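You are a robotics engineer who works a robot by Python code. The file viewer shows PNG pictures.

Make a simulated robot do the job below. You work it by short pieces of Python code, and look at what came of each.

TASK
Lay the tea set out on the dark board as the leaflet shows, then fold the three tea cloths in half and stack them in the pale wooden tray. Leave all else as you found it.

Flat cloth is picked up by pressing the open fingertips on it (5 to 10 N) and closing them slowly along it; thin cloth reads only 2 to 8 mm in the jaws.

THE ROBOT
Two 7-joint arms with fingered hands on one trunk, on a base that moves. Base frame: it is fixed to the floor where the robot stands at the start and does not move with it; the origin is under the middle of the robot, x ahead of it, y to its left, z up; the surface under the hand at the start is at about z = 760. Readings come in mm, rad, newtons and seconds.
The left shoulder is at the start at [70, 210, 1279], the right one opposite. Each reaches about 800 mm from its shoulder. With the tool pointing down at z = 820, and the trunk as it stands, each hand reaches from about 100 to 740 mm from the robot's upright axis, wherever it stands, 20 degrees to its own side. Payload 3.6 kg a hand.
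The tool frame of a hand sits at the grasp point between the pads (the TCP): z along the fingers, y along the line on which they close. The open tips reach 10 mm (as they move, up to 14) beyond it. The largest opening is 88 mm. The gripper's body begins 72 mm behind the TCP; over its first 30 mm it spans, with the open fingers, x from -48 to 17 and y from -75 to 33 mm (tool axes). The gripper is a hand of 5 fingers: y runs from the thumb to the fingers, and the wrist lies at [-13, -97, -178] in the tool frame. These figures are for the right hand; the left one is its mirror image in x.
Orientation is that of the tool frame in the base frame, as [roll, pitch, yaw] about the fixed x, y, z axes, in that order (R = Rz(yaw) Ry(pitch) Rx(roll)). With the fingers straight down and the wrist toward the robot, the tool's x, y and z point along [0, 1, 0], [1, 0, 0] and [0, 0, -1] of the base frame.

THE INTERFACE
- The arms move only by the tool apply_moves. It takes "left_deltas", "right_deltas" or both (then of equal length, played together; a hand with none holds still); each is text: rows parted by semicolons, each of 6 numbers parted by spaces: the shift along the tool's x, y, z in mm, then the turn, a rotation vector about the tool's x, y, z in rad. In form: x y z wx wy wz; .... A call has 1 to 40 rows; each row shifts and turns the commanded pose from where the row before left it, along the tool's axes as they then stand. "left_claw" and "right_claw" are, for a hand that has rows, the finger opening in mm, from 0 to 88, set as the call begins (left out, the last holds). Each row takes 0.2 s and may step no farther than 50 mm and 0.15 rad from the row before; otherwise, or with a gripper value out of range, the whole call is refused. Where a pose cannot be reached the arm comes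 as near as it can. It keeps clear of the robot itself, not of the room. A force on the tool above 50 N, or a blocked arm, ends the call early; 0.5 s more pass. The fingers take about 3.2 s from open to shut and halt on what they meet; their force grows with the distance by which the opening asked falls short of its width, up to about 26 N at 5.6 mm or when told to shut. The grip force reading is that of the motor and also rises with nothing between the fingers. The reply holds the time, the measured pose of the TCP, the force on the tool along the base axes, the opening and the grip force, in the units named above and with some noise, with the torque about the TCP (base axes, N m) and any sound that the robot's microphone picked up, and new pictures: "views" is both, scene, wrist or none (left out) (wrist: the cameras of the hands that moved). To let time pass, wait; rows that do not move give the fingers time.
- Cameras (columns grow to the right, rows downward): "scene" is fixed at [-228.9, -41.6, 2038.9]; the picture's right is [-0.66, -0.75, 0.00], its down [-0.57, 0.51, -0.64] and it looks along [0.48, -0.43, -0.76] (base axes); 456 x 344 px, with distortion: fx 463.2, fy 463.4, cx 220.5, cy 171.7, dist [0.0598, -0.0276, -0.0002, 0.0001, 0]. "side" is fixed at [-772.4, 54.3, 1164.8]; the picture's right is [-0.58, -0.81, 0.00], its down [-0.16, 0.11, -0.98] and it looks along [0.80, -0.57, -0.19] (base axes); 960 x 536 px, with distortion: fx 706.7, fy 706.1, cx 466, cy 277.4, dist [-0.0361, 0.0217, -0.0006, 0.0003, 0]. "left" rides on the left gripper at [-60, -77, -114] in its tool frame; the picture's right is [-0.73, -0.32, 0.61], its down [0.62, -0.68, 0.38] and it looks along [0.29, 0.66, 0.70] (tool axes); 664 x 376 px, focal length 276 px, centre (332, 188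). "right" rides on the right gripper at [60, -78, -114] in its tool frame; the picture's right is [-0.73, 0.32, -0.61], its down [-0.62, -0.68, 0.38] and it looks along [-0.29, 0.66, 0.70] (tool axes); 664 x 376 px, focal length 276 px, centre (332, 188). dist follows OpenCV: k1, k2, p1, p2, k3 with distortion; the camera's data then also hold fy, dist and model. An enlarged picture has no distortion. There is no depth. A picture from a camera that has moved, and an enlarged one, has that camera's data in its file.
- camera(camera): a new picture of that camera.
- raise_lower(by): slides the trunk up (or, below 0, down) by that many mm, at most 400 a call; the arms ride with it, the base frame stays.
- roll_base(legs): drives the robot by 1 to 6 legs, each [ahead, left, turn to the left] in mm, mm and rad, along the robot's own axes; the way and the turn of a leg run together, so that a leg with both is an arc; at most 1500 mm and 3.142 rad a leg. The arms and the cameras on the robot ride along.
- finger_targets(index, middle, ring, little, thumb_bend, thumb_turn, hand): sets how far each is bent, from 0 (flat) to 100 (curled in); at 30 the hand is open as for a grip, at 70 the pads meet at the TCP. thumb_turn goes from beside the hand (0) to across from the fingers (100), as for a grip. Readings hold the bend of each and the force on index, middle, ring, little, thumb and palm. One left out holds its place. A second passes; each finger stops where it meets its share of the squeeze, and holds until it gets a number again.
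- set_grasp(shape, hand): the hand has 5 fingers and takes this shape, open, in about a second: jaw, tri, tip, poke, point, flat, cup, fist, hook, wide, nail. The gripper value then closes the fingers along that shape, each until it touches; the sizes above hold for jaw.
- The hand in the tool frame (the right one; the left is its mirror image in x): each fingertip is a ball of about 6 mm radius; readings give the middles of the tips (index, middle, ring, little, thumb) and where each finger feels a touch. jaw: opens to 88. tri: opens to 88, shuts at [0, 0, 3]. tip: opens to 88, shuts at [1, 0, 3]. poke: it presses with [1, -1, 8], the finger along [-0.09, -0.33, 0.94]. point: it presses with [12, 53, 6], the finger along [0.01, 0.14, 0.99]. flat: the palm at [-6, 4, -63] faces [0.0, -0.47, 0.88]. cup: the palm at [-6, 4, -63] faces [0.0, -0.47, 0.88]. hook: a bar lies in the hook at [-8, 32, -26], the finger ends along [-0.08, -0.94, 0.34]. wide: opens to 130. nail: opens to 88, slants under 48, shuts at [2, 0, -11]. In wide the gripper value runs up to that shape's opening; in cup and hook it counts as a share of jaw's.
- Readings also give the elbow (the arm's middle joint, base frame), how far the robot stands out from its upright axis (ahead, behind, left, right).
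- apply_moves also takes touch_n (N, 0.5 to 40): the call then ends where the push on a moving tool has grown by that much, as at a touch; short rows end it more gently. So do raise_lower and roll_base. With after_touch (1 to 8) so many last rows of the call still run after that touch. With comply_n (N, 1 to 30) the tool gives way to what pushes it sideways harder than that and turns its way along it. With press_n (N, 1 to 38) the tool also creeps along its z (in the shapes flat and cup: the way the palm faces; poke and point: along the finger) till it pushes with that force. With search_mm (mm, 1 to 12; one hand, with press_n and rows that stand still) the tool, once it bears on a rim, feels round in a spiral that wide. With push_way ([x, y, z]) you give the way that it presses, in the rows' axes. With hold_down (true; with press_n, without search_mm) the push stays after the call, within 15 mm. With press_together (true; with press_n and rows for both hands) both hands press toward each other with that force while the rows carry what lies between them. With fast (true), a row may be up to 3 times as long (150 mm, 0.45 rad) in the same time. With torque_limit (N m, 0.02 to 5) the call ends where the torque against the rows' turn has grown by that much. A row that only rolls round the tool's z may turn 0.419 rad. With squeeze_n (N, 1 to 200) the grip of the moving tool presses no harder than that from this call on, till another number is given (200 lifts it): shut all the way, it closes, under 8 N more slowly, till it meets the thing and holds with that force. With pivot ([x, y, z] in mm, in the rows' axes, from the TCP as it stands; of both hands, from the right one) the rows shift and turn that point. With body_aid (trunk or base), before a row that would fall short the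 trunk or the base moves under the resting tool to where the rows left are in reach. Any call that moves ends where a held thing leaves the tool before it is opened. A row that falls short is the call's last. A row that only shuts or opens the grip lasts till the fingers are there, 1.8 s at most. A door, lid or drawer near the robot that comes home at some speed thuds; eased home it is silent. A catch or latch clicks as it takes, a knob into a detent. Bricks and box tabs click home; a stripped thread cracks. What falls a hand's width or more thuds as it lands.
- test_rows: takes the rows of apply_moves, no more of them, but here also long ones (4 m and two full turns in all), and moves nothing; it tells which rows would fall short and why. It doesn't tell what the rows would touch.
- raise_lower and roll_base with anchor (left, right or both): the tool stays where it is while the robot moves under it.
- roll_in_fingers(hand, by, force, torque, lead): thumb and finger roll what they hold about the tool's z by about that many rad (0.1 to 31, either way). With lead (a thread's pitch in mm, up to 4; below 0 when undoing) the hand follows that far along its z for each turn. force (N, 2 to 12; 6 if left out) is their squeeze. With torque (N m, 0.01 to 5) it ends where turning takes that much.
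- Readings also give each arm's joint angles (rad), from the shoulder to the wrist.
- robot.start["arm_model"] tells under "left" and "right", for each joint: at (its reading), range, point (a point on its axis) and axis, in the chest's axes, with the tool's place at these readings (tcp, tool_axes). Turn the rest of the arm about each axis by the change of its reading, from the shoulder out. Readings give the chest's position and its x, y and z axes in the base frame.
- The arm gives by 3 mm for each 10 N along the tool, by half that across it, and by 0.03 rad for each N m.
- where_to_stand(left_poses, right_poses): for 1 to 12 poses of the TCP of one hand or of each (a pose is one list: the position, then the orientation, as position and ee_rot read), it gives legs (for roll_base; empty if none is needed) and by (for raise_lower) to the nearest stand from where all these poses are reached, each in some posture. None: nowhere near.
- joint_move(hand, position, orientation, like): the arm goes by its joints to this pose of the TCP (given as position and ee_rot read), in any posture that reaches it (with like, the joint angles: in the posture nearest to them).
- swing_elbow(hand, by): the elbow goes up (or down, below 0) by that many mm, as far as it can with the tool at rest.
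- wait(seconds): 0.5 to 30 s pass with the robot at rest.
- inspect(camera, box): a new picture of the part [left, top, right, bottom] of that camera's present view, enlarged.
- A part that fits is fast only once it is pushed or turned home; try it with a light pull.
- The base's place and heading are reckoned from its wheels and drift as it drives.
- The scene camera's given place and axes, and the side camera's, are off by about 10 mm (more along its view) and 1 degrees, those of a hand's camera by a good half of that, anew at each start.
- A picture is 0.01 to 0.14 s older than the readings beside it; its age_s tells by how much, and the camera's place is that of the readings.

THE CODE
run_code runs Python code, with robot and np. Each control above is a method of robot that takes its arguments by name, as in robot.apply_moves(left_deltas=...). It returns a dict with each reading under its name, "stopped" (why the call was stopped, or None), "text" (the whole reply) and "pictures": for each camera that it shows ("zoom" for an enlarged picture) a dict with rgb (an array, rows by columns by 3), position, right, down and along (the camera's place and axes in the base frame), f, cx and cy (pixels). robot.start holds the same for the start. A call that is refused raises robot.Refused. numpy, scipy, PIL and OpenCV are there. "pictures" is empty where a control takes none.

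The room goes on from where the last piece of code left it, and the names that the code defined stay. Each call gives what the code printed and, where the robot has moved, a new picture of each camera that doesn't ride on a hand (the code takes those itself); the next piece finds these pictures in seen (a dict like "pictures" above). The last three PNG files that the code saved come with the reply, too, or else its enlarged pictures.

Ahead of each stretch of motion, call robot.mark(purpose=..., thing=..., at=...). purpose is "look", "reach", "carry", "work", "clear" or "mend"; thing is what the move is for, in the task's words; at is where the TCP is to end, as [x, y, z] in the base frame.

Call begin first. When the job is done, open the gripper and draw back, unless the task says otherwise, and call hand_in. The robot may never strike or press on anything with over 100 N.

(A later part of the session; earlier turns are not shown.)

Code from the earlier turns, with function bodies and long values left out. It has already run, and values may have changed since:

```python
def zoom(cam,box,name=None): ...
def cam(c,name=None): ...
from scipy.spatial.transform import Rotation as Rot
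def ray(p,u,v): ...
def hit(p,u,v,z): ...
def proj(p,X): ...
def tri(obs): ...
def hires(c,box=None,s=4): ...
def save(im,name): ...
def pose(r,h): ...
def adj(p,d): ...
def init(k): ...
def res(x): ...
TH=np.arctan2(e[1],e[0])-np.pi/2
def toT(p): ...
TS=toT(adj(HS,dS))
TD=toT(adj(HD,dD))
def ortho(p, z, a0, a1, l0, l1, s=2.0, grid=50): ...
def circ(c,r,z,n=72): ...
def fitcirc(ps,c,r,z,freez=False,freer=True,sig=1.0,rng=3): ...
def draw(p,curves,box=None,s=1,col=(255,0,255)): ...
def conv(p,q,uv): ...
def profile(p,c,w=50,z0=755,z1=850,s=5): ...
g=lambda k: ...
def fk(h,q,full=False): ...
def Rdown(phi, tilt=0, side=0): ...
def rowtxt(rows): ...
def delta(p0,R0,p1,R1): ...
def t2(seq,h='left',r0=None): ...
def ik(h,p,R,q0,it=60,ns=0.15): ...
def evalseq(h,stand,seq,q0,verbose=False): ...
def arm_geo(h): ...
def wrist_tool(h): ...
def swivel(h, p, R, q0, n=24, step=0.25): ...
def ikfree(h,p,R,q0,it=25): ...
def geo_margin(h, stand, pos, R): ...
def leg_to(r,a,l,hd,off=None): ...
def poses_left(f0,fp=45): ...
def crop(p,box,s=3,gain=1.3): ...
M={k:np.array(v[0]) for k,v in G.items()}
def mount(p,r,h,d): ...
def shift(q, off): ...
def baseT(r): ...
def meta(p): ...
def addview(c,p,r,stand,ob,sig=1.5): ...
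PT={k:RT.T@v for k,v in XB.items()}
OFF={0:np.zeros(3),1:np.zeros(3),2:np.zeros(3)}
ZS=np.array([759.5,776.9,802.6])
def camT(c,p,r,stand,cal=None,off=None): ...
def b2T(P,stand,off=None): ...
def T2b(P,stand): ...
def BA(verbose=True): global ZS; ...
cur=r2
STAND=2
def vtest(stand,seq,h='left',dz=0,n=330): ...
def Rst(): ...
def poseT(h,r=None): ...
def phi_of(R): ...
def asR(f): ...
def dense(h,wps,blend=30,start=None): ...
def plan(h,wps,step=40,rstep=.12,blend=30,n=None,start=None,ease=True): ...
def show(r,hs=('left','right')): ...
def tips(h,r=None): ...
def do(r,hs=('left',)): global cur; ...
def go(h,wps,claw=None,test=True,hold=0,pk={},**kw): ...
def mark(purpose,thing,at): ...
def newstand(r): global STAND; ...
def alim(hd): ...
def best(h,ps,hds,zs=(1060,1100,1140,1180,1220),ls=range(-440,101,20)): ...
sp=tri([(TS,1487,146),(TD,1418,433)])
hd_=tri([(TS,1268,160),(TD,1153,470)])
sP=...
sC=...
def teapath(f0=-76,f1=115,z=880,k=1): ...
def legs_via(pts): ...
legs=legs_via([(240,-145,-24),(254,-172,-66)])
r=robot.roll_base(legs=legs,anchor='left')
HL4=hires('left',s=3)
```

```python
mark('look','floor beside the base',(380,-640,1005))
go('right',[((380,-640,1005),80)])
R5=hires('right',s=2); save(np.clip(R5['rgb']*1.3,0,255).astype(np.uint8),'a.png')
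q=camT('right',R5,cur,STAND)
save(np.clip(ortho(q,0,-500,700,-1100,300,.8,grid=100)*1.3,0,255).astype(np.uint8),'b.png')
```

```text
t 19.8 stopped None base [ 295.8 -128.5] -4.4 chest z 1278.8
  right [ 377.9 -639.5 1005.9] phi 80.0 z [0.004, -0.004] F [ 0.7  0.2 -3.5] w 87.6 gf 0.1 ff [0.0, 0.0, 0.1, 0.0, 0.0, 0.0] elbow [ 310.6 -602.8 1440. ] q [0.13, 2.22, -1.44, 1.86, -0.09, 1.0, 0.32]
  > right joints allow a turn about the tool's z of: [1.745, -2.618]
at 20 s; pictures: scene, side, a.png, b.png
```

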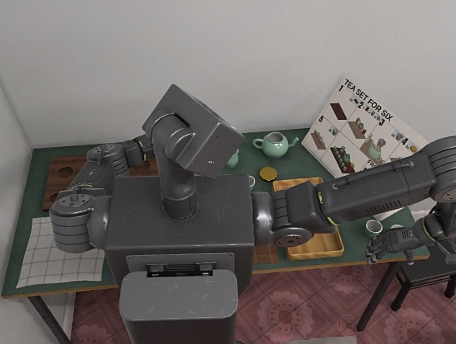

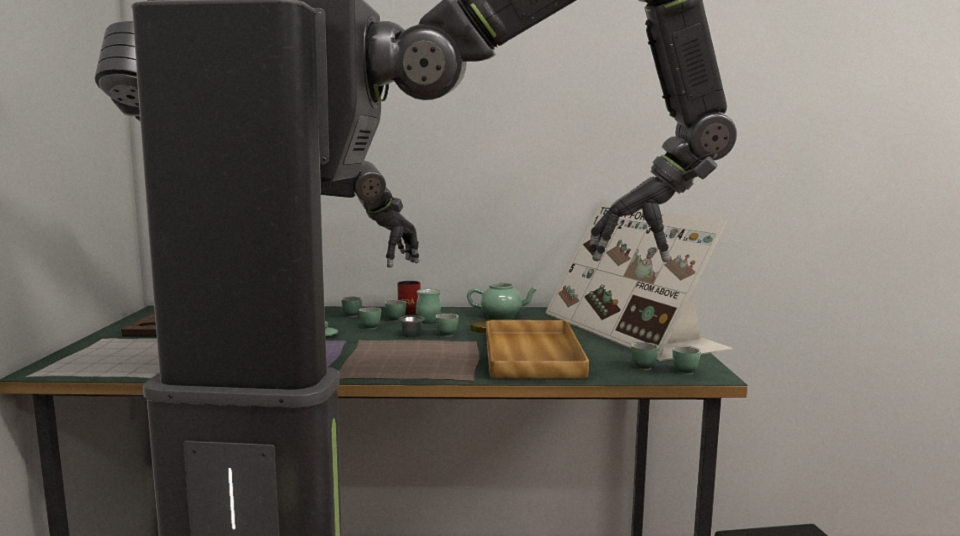

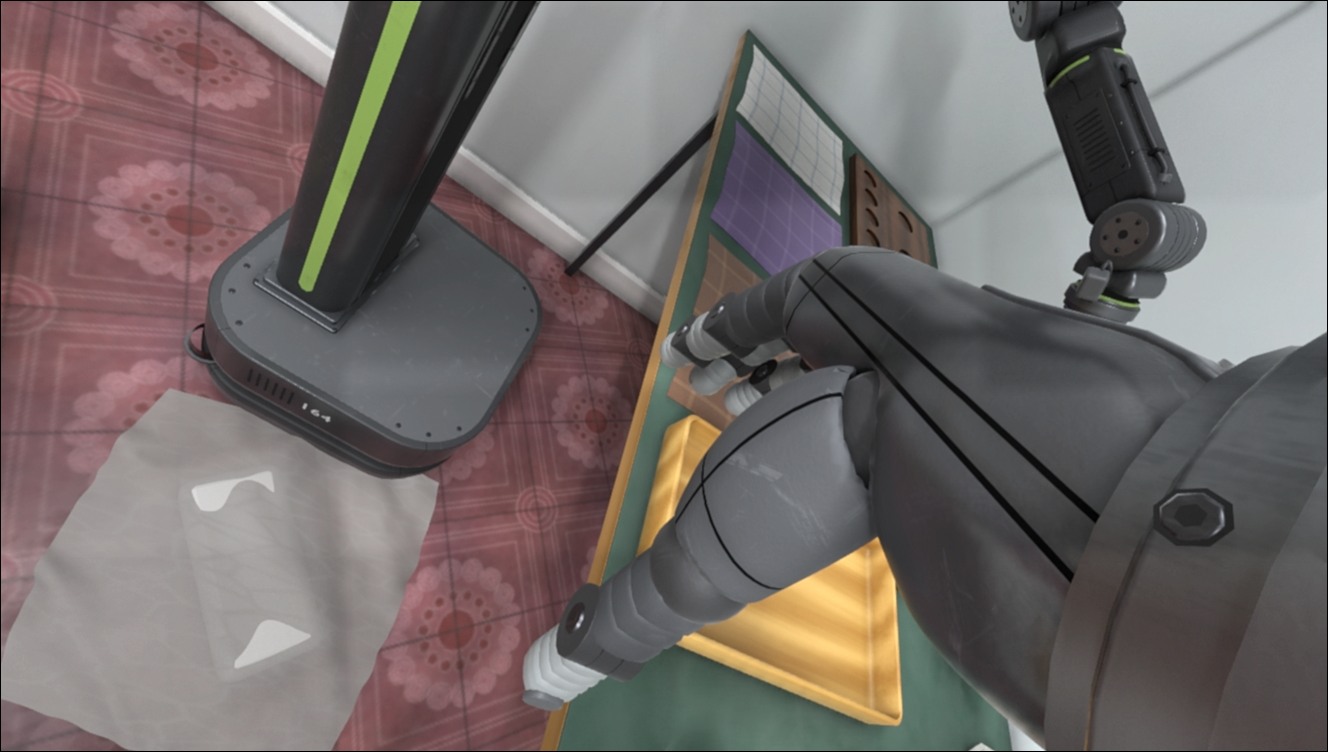

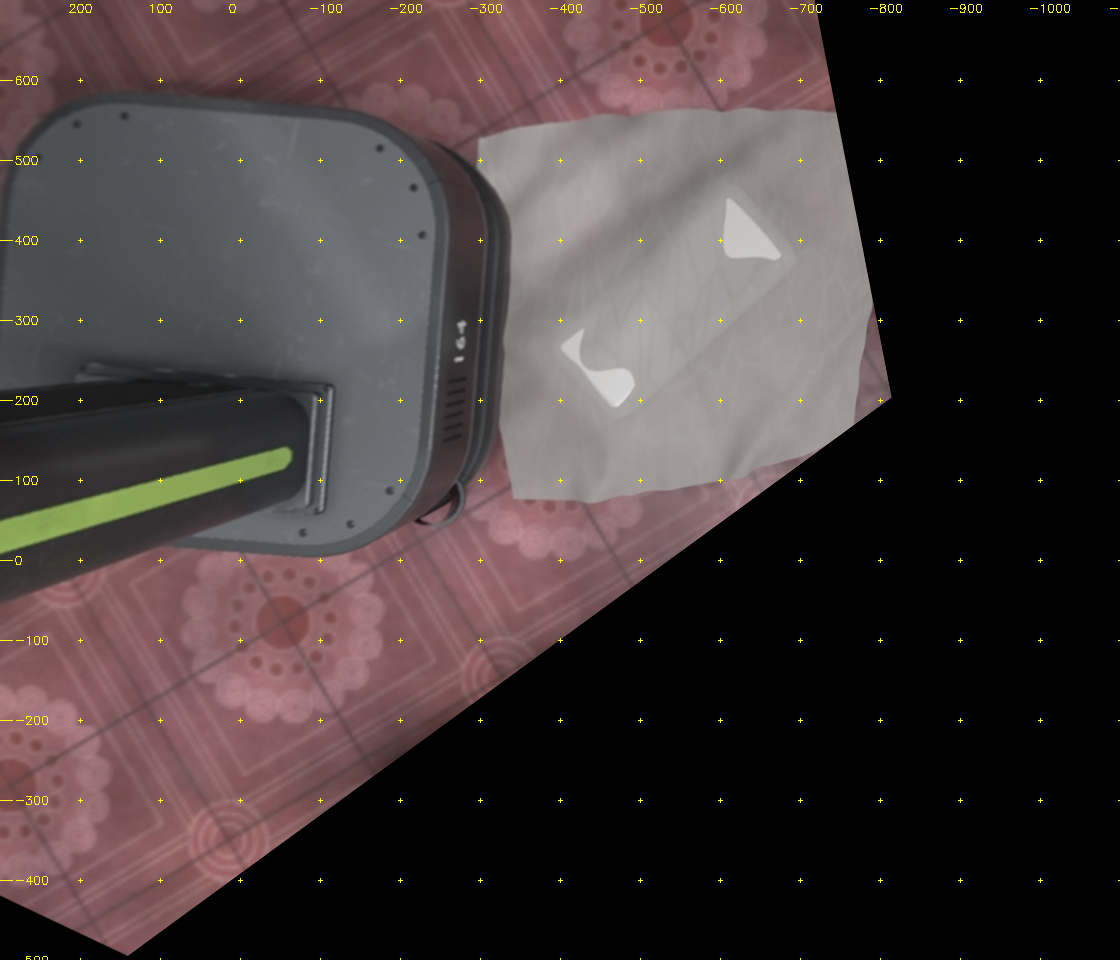

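```python
z=zoom('right',[60,210,190,360],'a.png')
for s_,dz in [((340,-112,-60),-70),((380,-112,-55),0),((380,-112,-62),0),((410,-112,-50),0),((410,-112,-58),0),((370,-112,-55),-50)]:
    rr=[]
    for sq in (sP,[((967,17,880),-20),((1000,-478,880),-76)]+teapath(),[((967,17,880),-20),((1000,-478,880),-76)]+teapath(k=2),sC[:-1]):
        tx=vtest(s_,sq,dz=dz); rr.append('ok' if tx.startswith('every') else tx[28:110])
    print(s_,dz,rr)
```

```text
(340, -112, -60) -70 ['ok', 'ok', 'ok', 'ok']
(380, -112, -55) 0 ['ok', 'ok', 'ok', 'ok']
(380, -112, -62) 0 ['ok', 'ok', 'ok', 'ok']
(410, -112, -50) 0 ['ok', 'ok', 'row 7, 8 (row 7: joint 3, 6 at its end (1 is at the shoulder); short by 16.0 mm an', 'row 12, 13, 14 (row 12: joint 3, 7 at its end (1 is at the shoulder); short by 134']
(410, -112, -58) 0 ['ok', 'ok', 'ok', 'ok']
(370, -112, -55) -50 ['ok', 'ok', 'ok', 'ok']
at 20 s; pictures: scene, side, a.png
```

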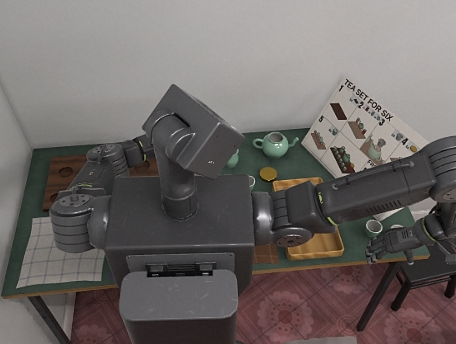

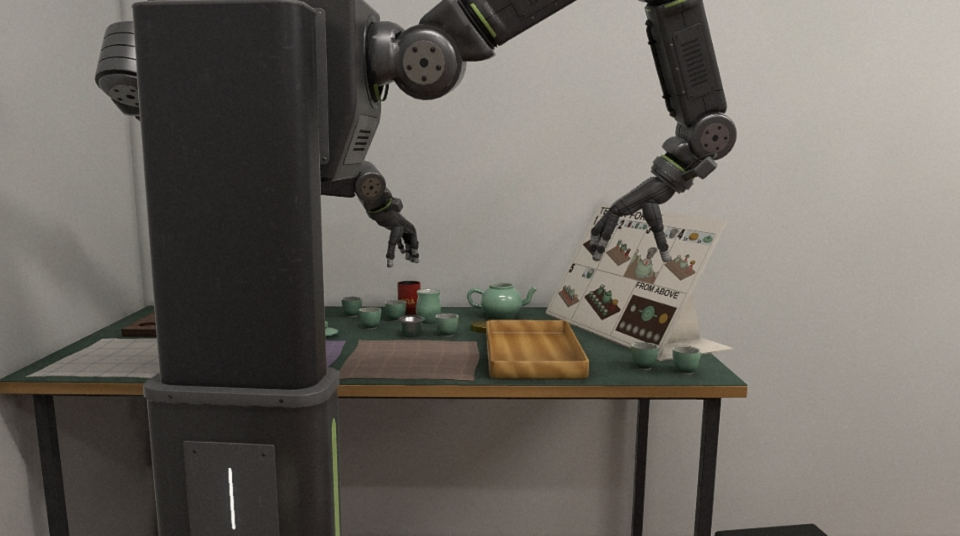

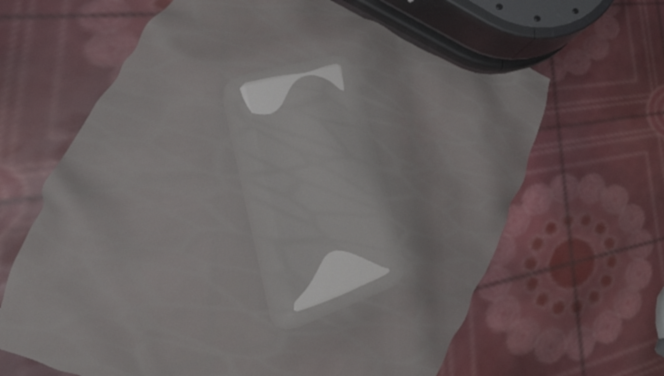

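```python
legs=legs_via([(385,-102,-60)]); print(legs)
mark('reach','pitcher',(890,-250,915))
r=robot.roll_base(legs=legs,anchor='left'); newstand(r); do(r,('left','right')); r6=r
HL6=hires('left',s=3); save(HL6['rgb'][:,700:],'a.png'); cam('right','b.png')
```

```text
[[63.86219189103943, 72.76940556152218, -0.9719823201916258]]
t 27.8 stopped None base [386.  -98.6] -59.9 chest z 1279.3
  left [ 888.8 -247.5  916.7] phi -35.1 z [0.002, -0.004] F [ 1.4 -0.4  1.6] w 75.2 gf 0.0 ff [0.1, 0.0, 0.1, 0.0, 0.0, 0.1] elbow [ 883.1   66.1 1238. ] q [0.6, 1.48, -1.3, 2.26, 0.29, -1.06, 1.68]
  right [  13.4 -460.4 1005.5] phi 24.9 z [-0.001, -0.006] F [ 0.8 -0.9 -3.4] w 87.6 gf 0.1 ff [0.0, 0.1, 0.1, 0.1, 0.1, 0.0] elbow [   3.8 -385.5 1438. ] q [0.12, 2.21, -1.43, 1.86, -0.09, 1.0, 0.33]
at 28 s; pictures: scene, side, a.png, b.png
```

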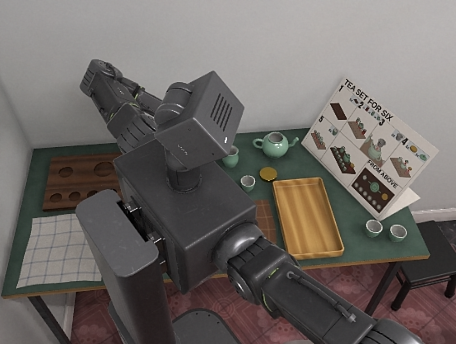

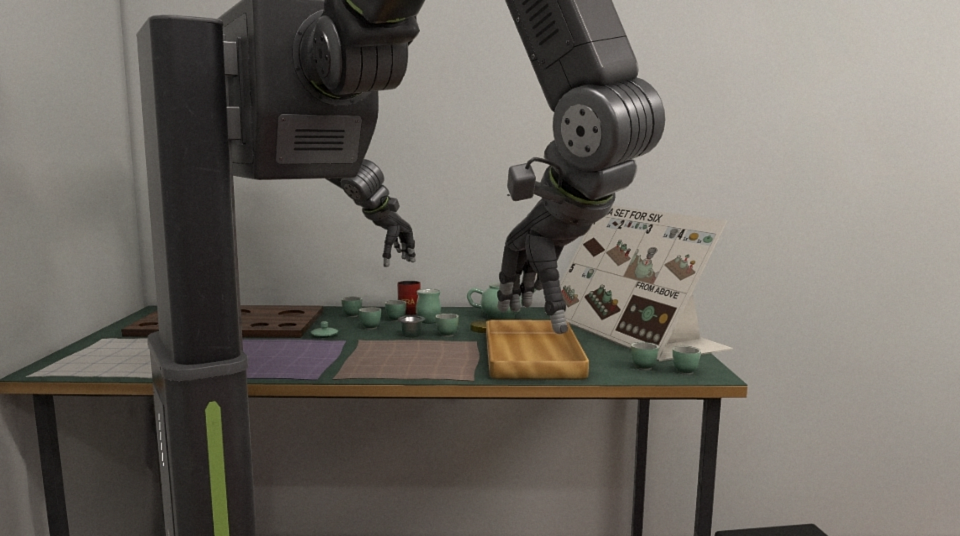

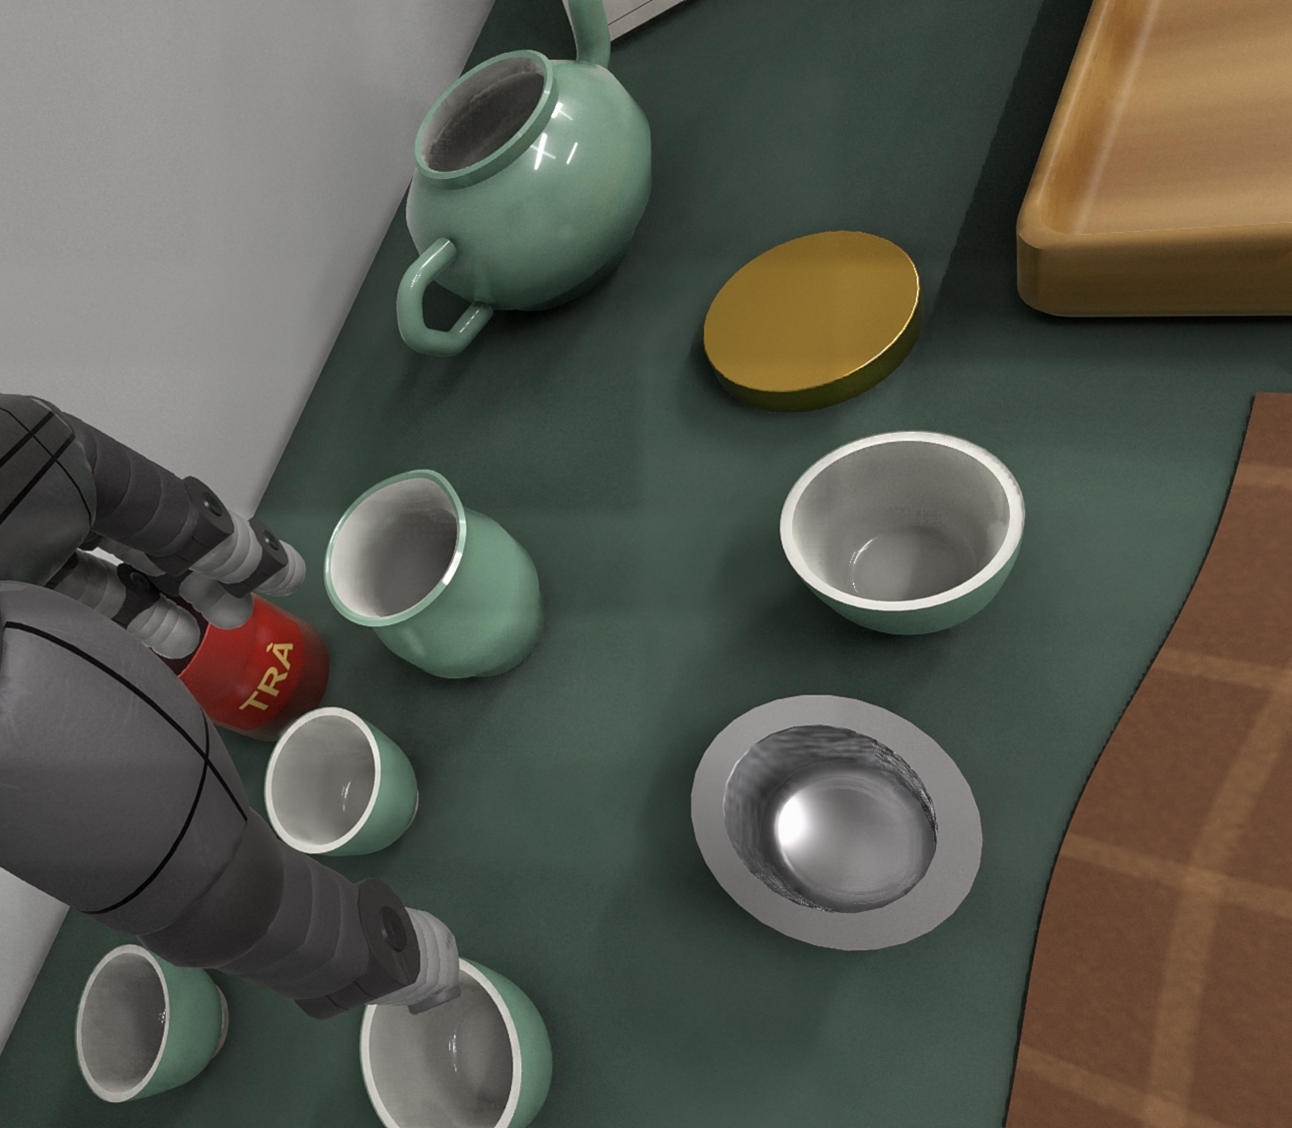

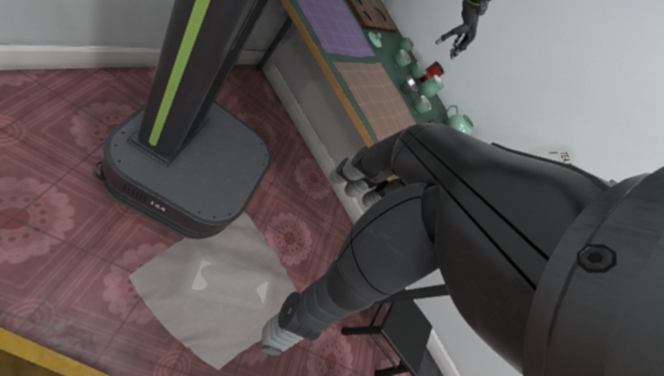

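```python
RAD={k:float(v[2]) for k,v in M.items()}
def locate(h,p,ks,rng=6,add=True,r=None,stand=None,pic=None,sig=1.5):
    r=r or cur; stand=STAND if stand is None else stand
    q=camT(h,p,r,stand); ob={}; cs=[]
    for k in ks:
        x,sc=fitcirc([q],PT[k][:2],RAD[k],PT[k][2],freer=False,rng=rng,sig=sig)
        ob[k]=proj(q,[x[0],x[1],x[3]])[0]; cs.append(circ(x[:2],x[2],x[3],24)); print(k,x[:2]-PT[k][:2],sc,end=' | ')
    print()
    if add: addview(h,p,r,stand,ob)
    if pic: s_=p['f']/830; save(draw(q,cs,[int(v*s_) for v in ([500,0,1992,1128] if h=='left' else [0,0,1492,1128])],.7/s_),pic)
    return q
RAD['pot']=28.5
q=locate('left',HL6,['c1','c2','c3','c4','str','gold','pot'],pic='a.png')
BA()
for k in ('c1','c2','c3','c4','str','gold','pot','pitch','caddy'): print(k,PT[k])
R6=hires('right',s=2); q=camT('right',R6,cur,STAND)
print(q['position'],[hit(q,u,v,z) for u,v in((0,660),(220,750)) for z in (0,400,750)])
save(zoom('right',[0,250,220,376]),'b.png')
```

```text
c1 [ 0.6 -0.6] 8.15 | c2 [0.3 0.3] 10.3 | c3 [0.8 0.6] 5.0 | c4 [0.2 0.8] 9.8 | str [0.7 1.2] 7.63 | gold [-1.7 -0.2] 6.96 | pot [-2.4 -0.6] 5.51 | 
scene 0 rms px 0.5 worst knob 2.3 [ 0. -0.  0.]
side 0 rms px 0.5 worst #right4 2.1 [ 0. -0.  0.]
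side 1 rms px 0.8 worst #right0 1.7 [ 0. -0. -0.]
side 2 rms px 0.8 worst #left3 1.4 [ 0. -0.  0.]
left 0 rms px 1.0 worst #left4 4.7 [ 0.1 -0.   0. ]
right 0 rms px 1.3 worst #right4 5.3 [-0.1  0.  -0.1]
left 1 rms px 0.4 worst BdBR 1.3 [-0.1  0.   0. ]
left 2 rms px 0.4 worst pBR 1.0 [0.  0.2 0. ]
right 1 rms px 0.3 worst c6 0.5 [ 0.1  0.1 -0.1]
right 2 rms px 0.1 worst lfBL 0.2 [ 0.  -0.1  0. ]
left 5 rms px 0.4 worst pot 1.0 [-0.   0.  -0.2]
Z [759.  776.5 802.5]
scene [ 0.3  8.3 16.4] [0.15, -0.28, -0.26]
side [7.3 3.2 0.4] [-0.42, -0.34, -0.04]
left [-0.2 -1.8 -6.5] [0.09, 0.09, -0.11]
right [-3.3 -0.8 -2.7] [-0.39, -0.66, -0.19]
stand 1 [ 1.  -2.1] 0.25
stand 2 [ 1.3 -2.2] 0.24
stand 3 [-0.  0.] -0.0
stand 4 [-0.  0.] -0.0
stand 5 [ 0.6 -2.5] 0.38
c1 [1012.3 -118.   802.5]
c2 [ 973.3 -228.1  802.5]
c3 [ 898.2 -178.2  802.5]
c4 [ 838.7 -353.6  802.5]
str [ 833.1 -277.3  797.5]
gold [ 888.6 -437.   772.5]
pot [1000.9 -478.4  841.1]
pitch [ 961.  -306.9  831.9]
caddy [1050.8 -253.4  835.3]
[ -80.3 -446.3 1122. ] [array([-195.5, -322.5,    0. ]), array([-154.4, -366.6,  400. ]), array([-118.5, -405.2,  750. ]), array([ -69.1, -573.3,    0. ]), array([ -73.1, -528. ,  400. ]), array([ -76.6, -488.4,  750. ])]
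at 28 s; pictures: a.png, b.png
```

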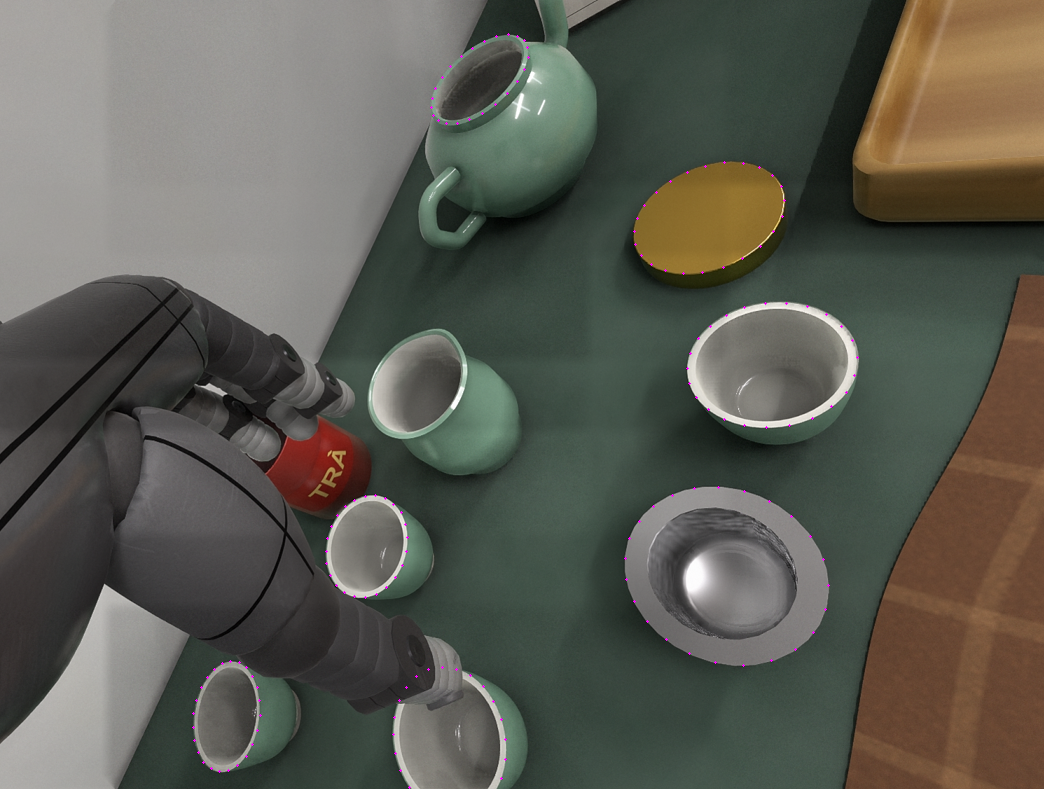

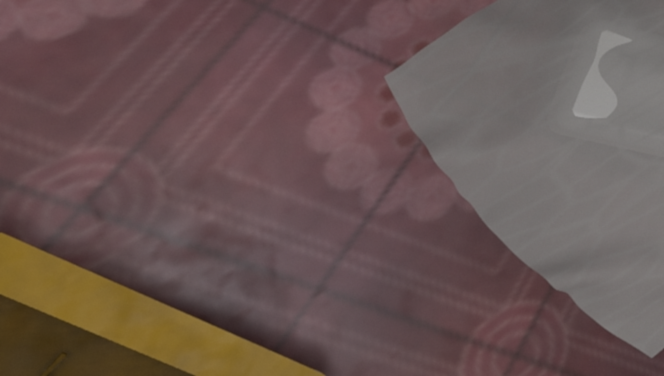

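```python
BA(False); print(ZS,OFF[STAND],PT['pitch'],PT['Hp'])
c=PT['pitch']
mark('reach','pitcher',(c[0],c[1],819))
do(robot.set_grasp(shape='tri',hand='left')); print(tips('left'))
def grasp_at(c,z,phi,dx=1.5,dy=0):
    R=Rdown(phi); return np.array([c[0],c[1],z])-R@np.array([dx,dy,0])
g0=grasp_at(c,852,-45)
go('left',[(g0+[-12,10,22],-43),(g0,-45)],claw=70); print(tips('left'))
p=hires('left',[150,60,600,376],s=3); q=camT('left',p,cur,STAND)
P_,R_=poseT('left')
save(draw(q,[circ(c,26.5,c[2],36),circ(PT['c4'],24.8,PT['c4'][2],36),circ(PT['gold'],30.9,PT['gold'][2],36),P_+tips('left')@R_.T]),'a.png')
```

```text
[759.  776.5 802.5] [ 0.8 -2.4  0. ] [ 961.3 -306.8  831.9] [970.3 289.2 776.5]
t 28.7 stopped None base [ 384.9 -101.1] -59.9 chest z 1279.3
  left [ 888.8 -247.7  916.5] phi -34.8 z [0.002, -0.004] F [ 1.  -0.9  1.4] w 87.2 gf 0.1 ff [0.1, 0.1, 0.0, 0.0, 0.0, 0.0] elbow [ 881.2   65.9 1238. ] q [0.6, 1.48, -1.3, 2.25, 0.29, -1.06, 1.68]
[[ -7.3  48.3   3.1]
 [  6.8  49.3   3.6]
 [ 20.2  -5.6 -42.5]
 [ 30.3  -7.8 -46.1]
 [  0.5 -49.6   1. ]]
t 31.1 stopped None base [ 384.9 -101.1] -59.9 chest z 1279.3
  left [ 959.5 -308.9  851.4] phi -44.9 z [0.003, 0.003] F [ 0.4 -1.3  1. ] w 69.0 gf 0.1 ff [0.0, 0.1, 0.0, 0.0, 0.1, 0.1] elbow [ 885.9   17.2 1185. ] q [0.65, 1.24, -1.29, 1.76, 0.41, -0.73, 1.32]
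  > left joints allow a turn about the tool's z of: [0.349, -0.873]
[[ -8.   41.7   3. ]
 [  7.9  40.5   3.4]
 [ 20.9  -5.8 -46.7]
 [ 30.   -6.9 -52.4]
 [ -0.2 -41.1   1.2]]
at 31 s; pictures: scene, side, a.png
```

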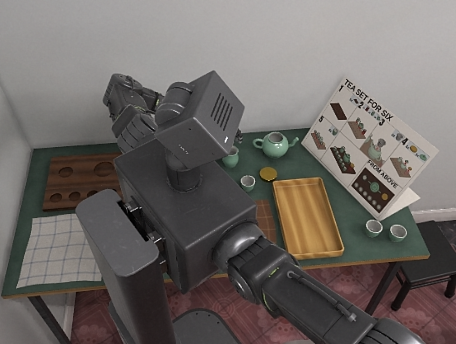

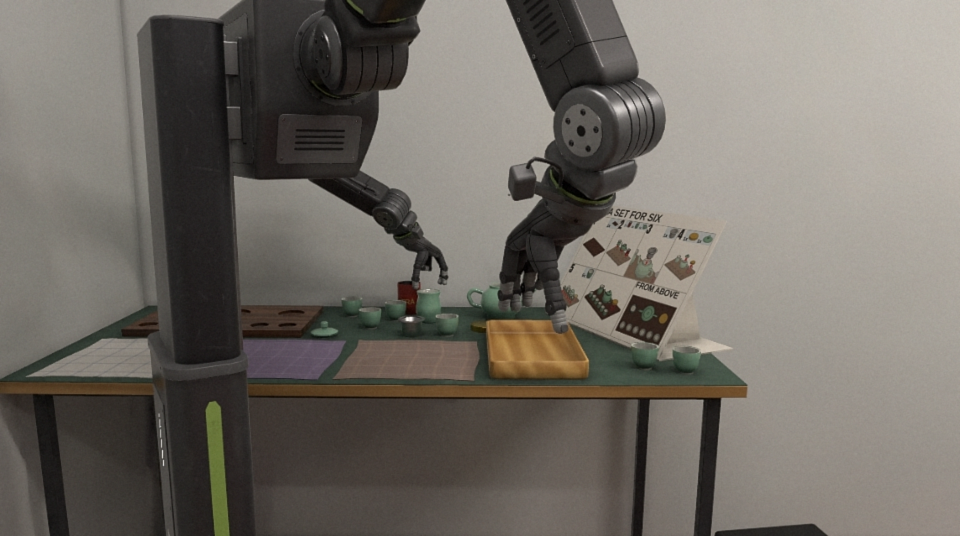

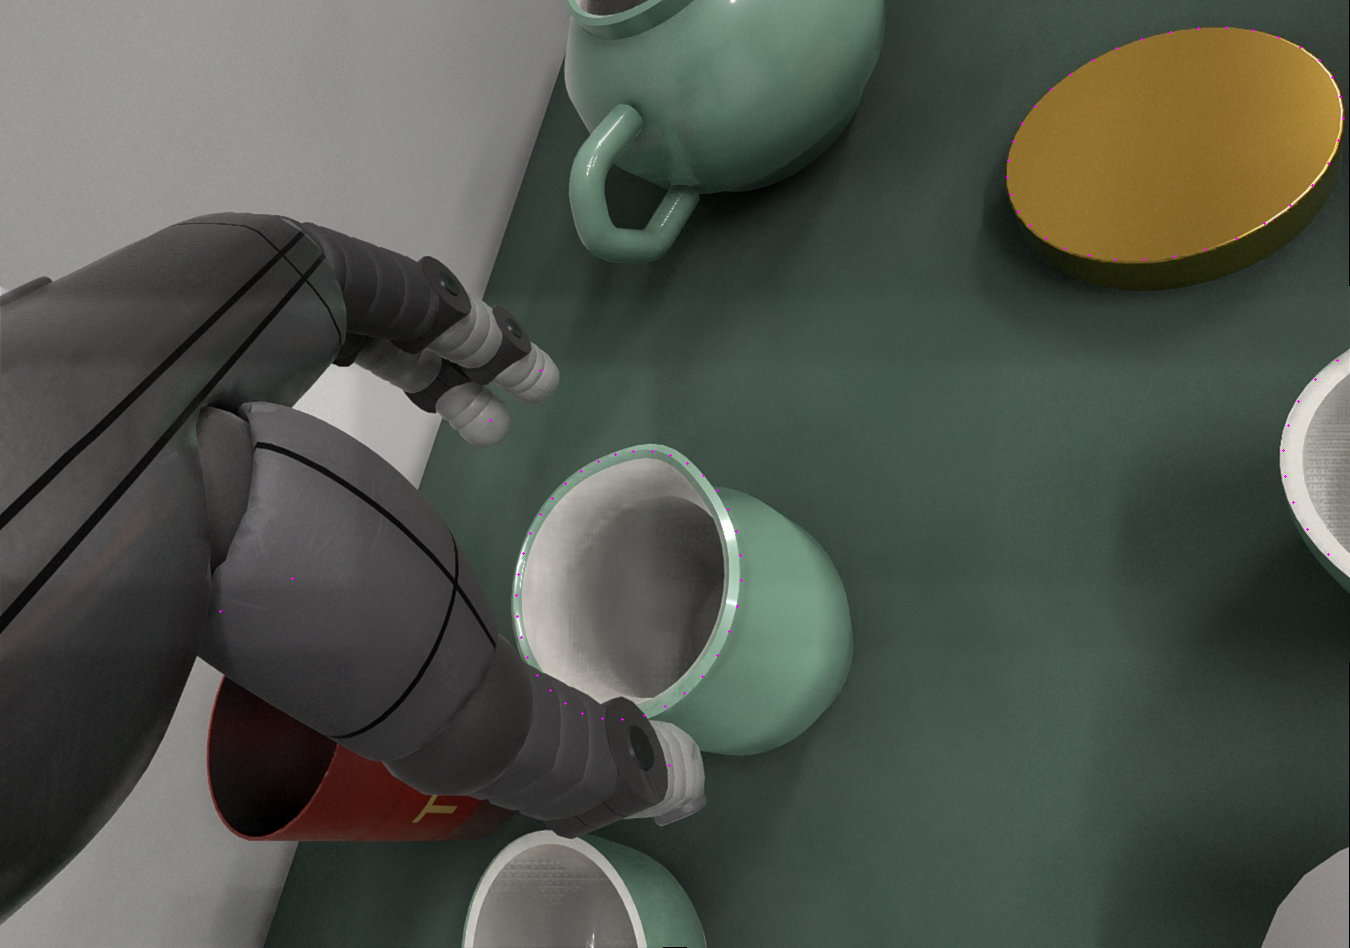

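```python
def grip(h,claw,sq,n=1,**kw):
    return do(robot.apply_moves(**{h+'_deltas':rowtxt([np.zeros(6)]*n),h+'_claw':claw},squeeze_n=sq,**kw),(h,))
cp=np.array([961.8,-306.5])
go('left',[(grasp_at(cp,821,-45,0),-45)],pk=dict(step=15))
grip('left',30,10); print(tips('left'),cur['left_finger forces'])
print(cur['text'])
p=hires('left',[150,60,600,376],s=3); save(p,'a.png')
```

```text
t 32.3 stopped None base [ 384.9 -101.1] -59.9 chest z 1279.3
  left [ 961.9 -306.4  821.3] phi -45.0 z [-0.001, -0.003] F [ 0.3 -0.4  0.7] w 69.0 gf 0.1 ff [0.1, 0.0, 0.0, 0.1, 0.0, 0.0] elbow [ 882.    10.7 1169. ] q [0.6, 1.19, -1.29, 1.67, 0.34, -0.67, 1.36]
  > left joints allow a turn about the tool's z of: [0.349, -2.618]
t 33.7 stopped None base [ 384.9 -101.1] -59.9 chest z 1279.3
  left [ 962.  -306.6  821.7] phi -45.0 z [0.001, -0.004] F [ 0.8 -0.6  2.1] w 40.7 gf 9.9 ff [5.0, 4.6, 0.0, 0.0, 9.3, 0.0] elbow [ 882.    10.7 1169. ] q [0.6, 1.19, -1.29, 1.67, 0.34, -0.67, 1.36]
  > left_mean force: [0.17, -0.52, 1.1]
  > left_touch: [[-7.4, 23.0, 3.7], [5.9, 23.2, 4.8], -, -, [-0.1, -24.2, 3.1]]
  > right_mean force: [0.15, -1.16, -2.93]
  > left joints allow a turn about the tool's z of: [0.349, -2.618]
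[[ -6.6  26.7   3.2]
 [  6.7  26.3   3.2]
 [ 21.4  -5.9 -49.6]
 [ 30.4  -7.2 -55.6]
 [  0.1 -28.6   2.8]] [5.0, 4.6, 0.0, 0.0, 9.3, 0.0]
time_s: 33.7
left_position: [598.3, -811.3, 821.7]
left_ee_rot: [3.138, 0.002, 0.154]
left_force: [0.3, -0.9, 2.1]
left_mean force: [0.17, -0.52, 1.1]
left_torque: [0.1, 0.01, 0.01]
left_grip_width: 40.7
left_gripper_force: 9.9
left_shape: tri
left_bend: [51.0, 52.0, 98.0, 99.0, 52.0, 100.0]
left_finger forces: [5.0, 4.6, 0.0, 0.0, 9.3, 0.0]
left_fingertips: [[-6.6, 26.7, 3.2], [6.7, 26.3, 3.2], [21.4, -5.9, -49.6], [30.4, -7.2, -55.6], [0.1, -28.6, 2.8]]
left_touch: [[-7.4, 23.0, 3.7], [5.9, 23.2, 4.8], -, -, [-0.1, -24.2, 3.1]]
left_joint angles: [0.599, 1.192, -1.286, 1.669, 0.342, -0.667, 1.361]
left_elbow: [721.0, -508.0, 1169.0]
right_position: [-260.0, -380.0, 1005.5]
right_ee_rot: [-3.138, 0.003, 1.379]
right_force: [0.3, -0.8, -3.1]
right_mean force: [0.15, -1.16, -2.93]
right_torque: [0.06, -0.1, 0.04]
right_grip_width: 87.6
right_gripper_force: 0.0
right_shape: jaw
right_bend: [30.0, 30.0, 30.0, 30.0, 30.0, 97.0]
right_finger forces: [0.1, 0.0, 0.1, 0.0, 0.0, 0.0]
right_fingertips: [[4.7, 48.9, 2.1], [-9.3, 50.3, 2.8], [-22.7, 49.2, -0.5], [-36.0, 47.6, -15.7], [0.2, -49.8, 1.1]]
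right_joint angles: [0.124, 2.21, -1.433, 1.857, -0.093, 1.002, 0.326]
right_elbow: [-224.0, -313.0, 1438.0]
left joints allow a turn about the tool's z of: [0.349, -2.618]
trunk travel left (down, up): [-815.0, 125.0]
robot x, y, heading: [253.8, -304.8, -1.67]
stands out: [520.0, 270.0, 550.0, 660.0]
chest position: [252.5, -307.2, 1279.3]
chest axes: [[-0.0978, -0.9952, -0.0012], [0.9952, -0.0978, 0.0004], [-0.0005, -0.0012, 1.0]]
stops so far: 3
at 34 s; pictures: scene, side, a.png
```

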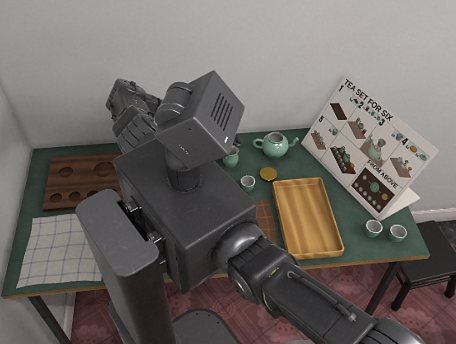

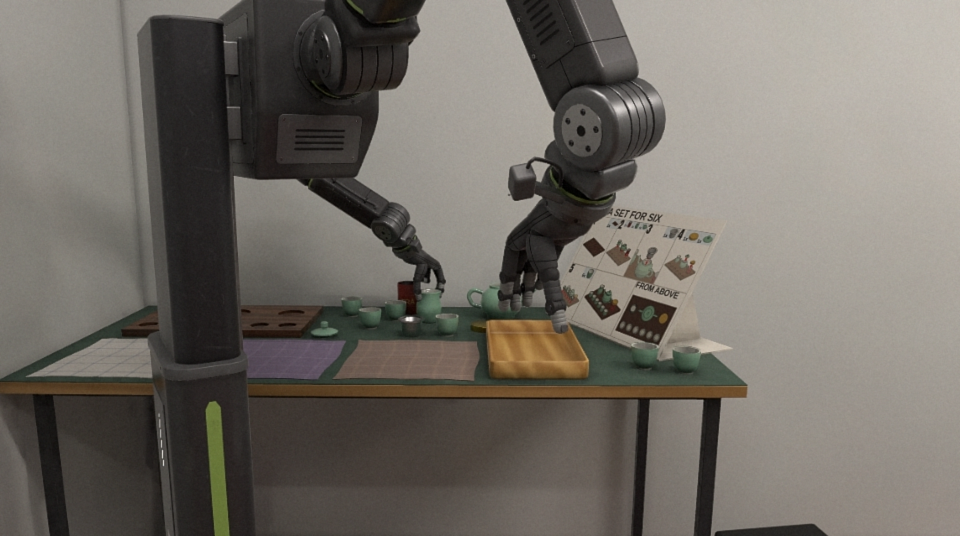

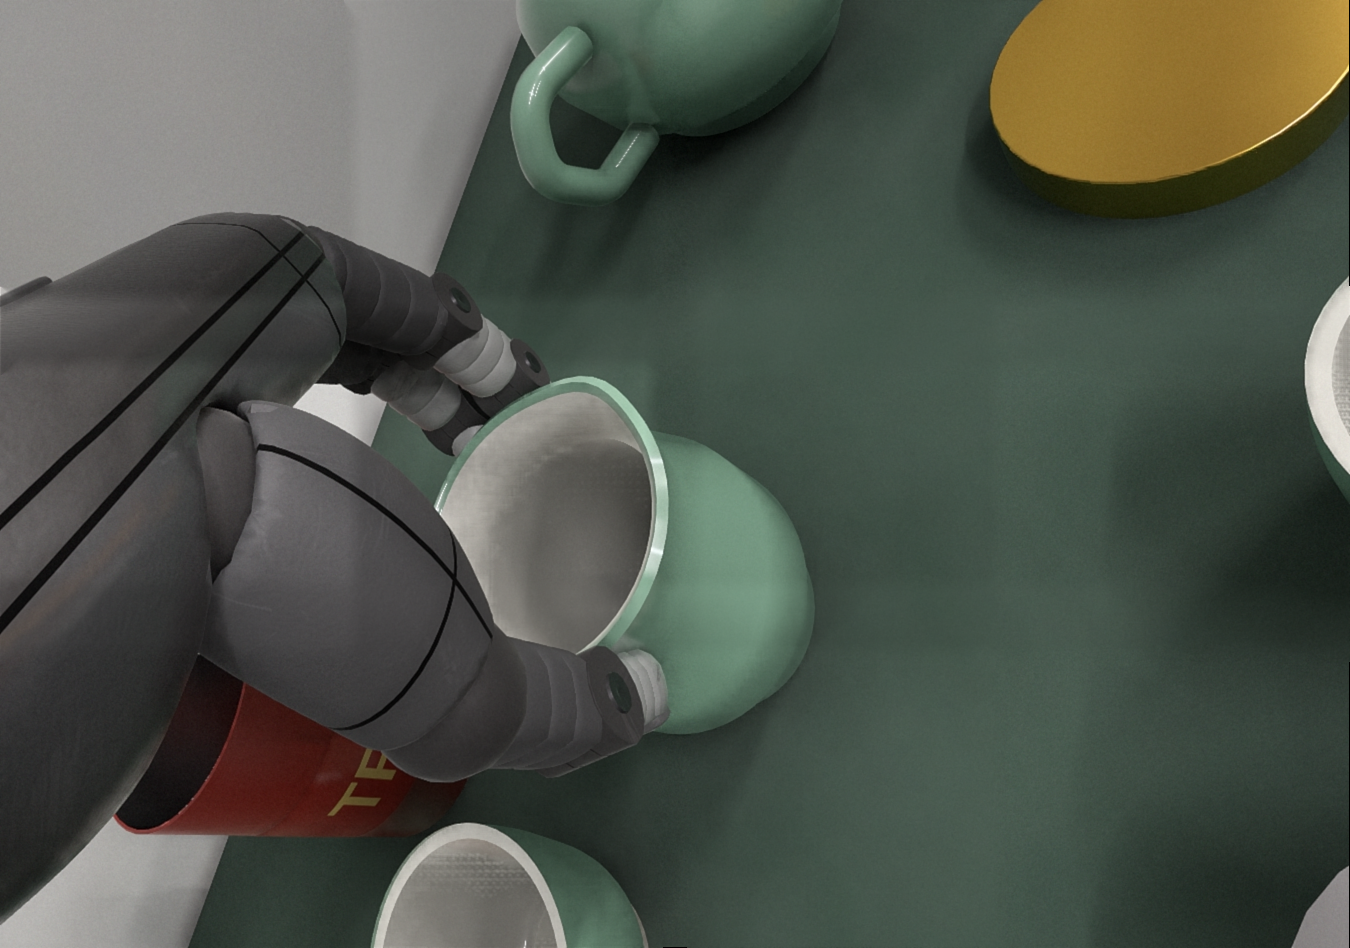

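```python
q=camT('left',p,cur,STAND); lip=hit(q,594,378,831.9); lh=np.degrees(np.arctan2(*(lip[:2]-cp)[::-1])); print('lip heading',lh)
phiP=float(np.clip(-45-lh,35,58)); H=PT['Hp']
mark('carry','pitcher',(H[0],H[1],832))
go('left',[((*cp,885),-45),((955,0,890),(phiP-45)/2),((H[0],H[1]-25,885),phiP-3),((H[0],H[1],862),phiP)])
print(cur['left_touch'] if 'left_touch' in cur else None)
HL7=hires('left',s=3); r7=cur
q=camT('left',HL7,cur,STAND); P_,R_=poseT('left')
save(draw(q,[circ(PT[k],RAD[k],PT[k][2],36) for k in RAD if k[0]=='H']+[circ(P_,26.5,P_[2]+10.2,36),circ(P_,22,P_[2]-62.5,36)],[600,0,1992,1128]),'a.png')
```

```text
lip heading -95.23763590985585
t 38.9 stopped None base [ 384.9 -101.1] -59.9 chest z 1279.0
  left [971.8 288.8 862.1] phi 50.2 z [-0.002, -0.003] F [ 6.2 -3.9  4.7] w 40.2 gf 9.9 ff [5.0, 4.1, 0.0, 0.1, 9.7, 0.0] elbow [ 802.4  175.4 1312. ] q [1.02, 1.96, -2.47, 1.52, 0.35, -0.42, 2.75]
  > left_touch: [[-7.4, 23.3, 4.3], [4.9, 23.2, 4.2], -, -, [-0.9, -24.4, 2.1]]
  > left joints allow a turn about the tool's z of: [1.92, -1.745]
[[-7.4, 23.3, 4.3], [4.9, 23.2, 4.2], None, None, [-0.9, -24.4, 2.1]]
at 39 s; pictures: scene, side, a.png
```

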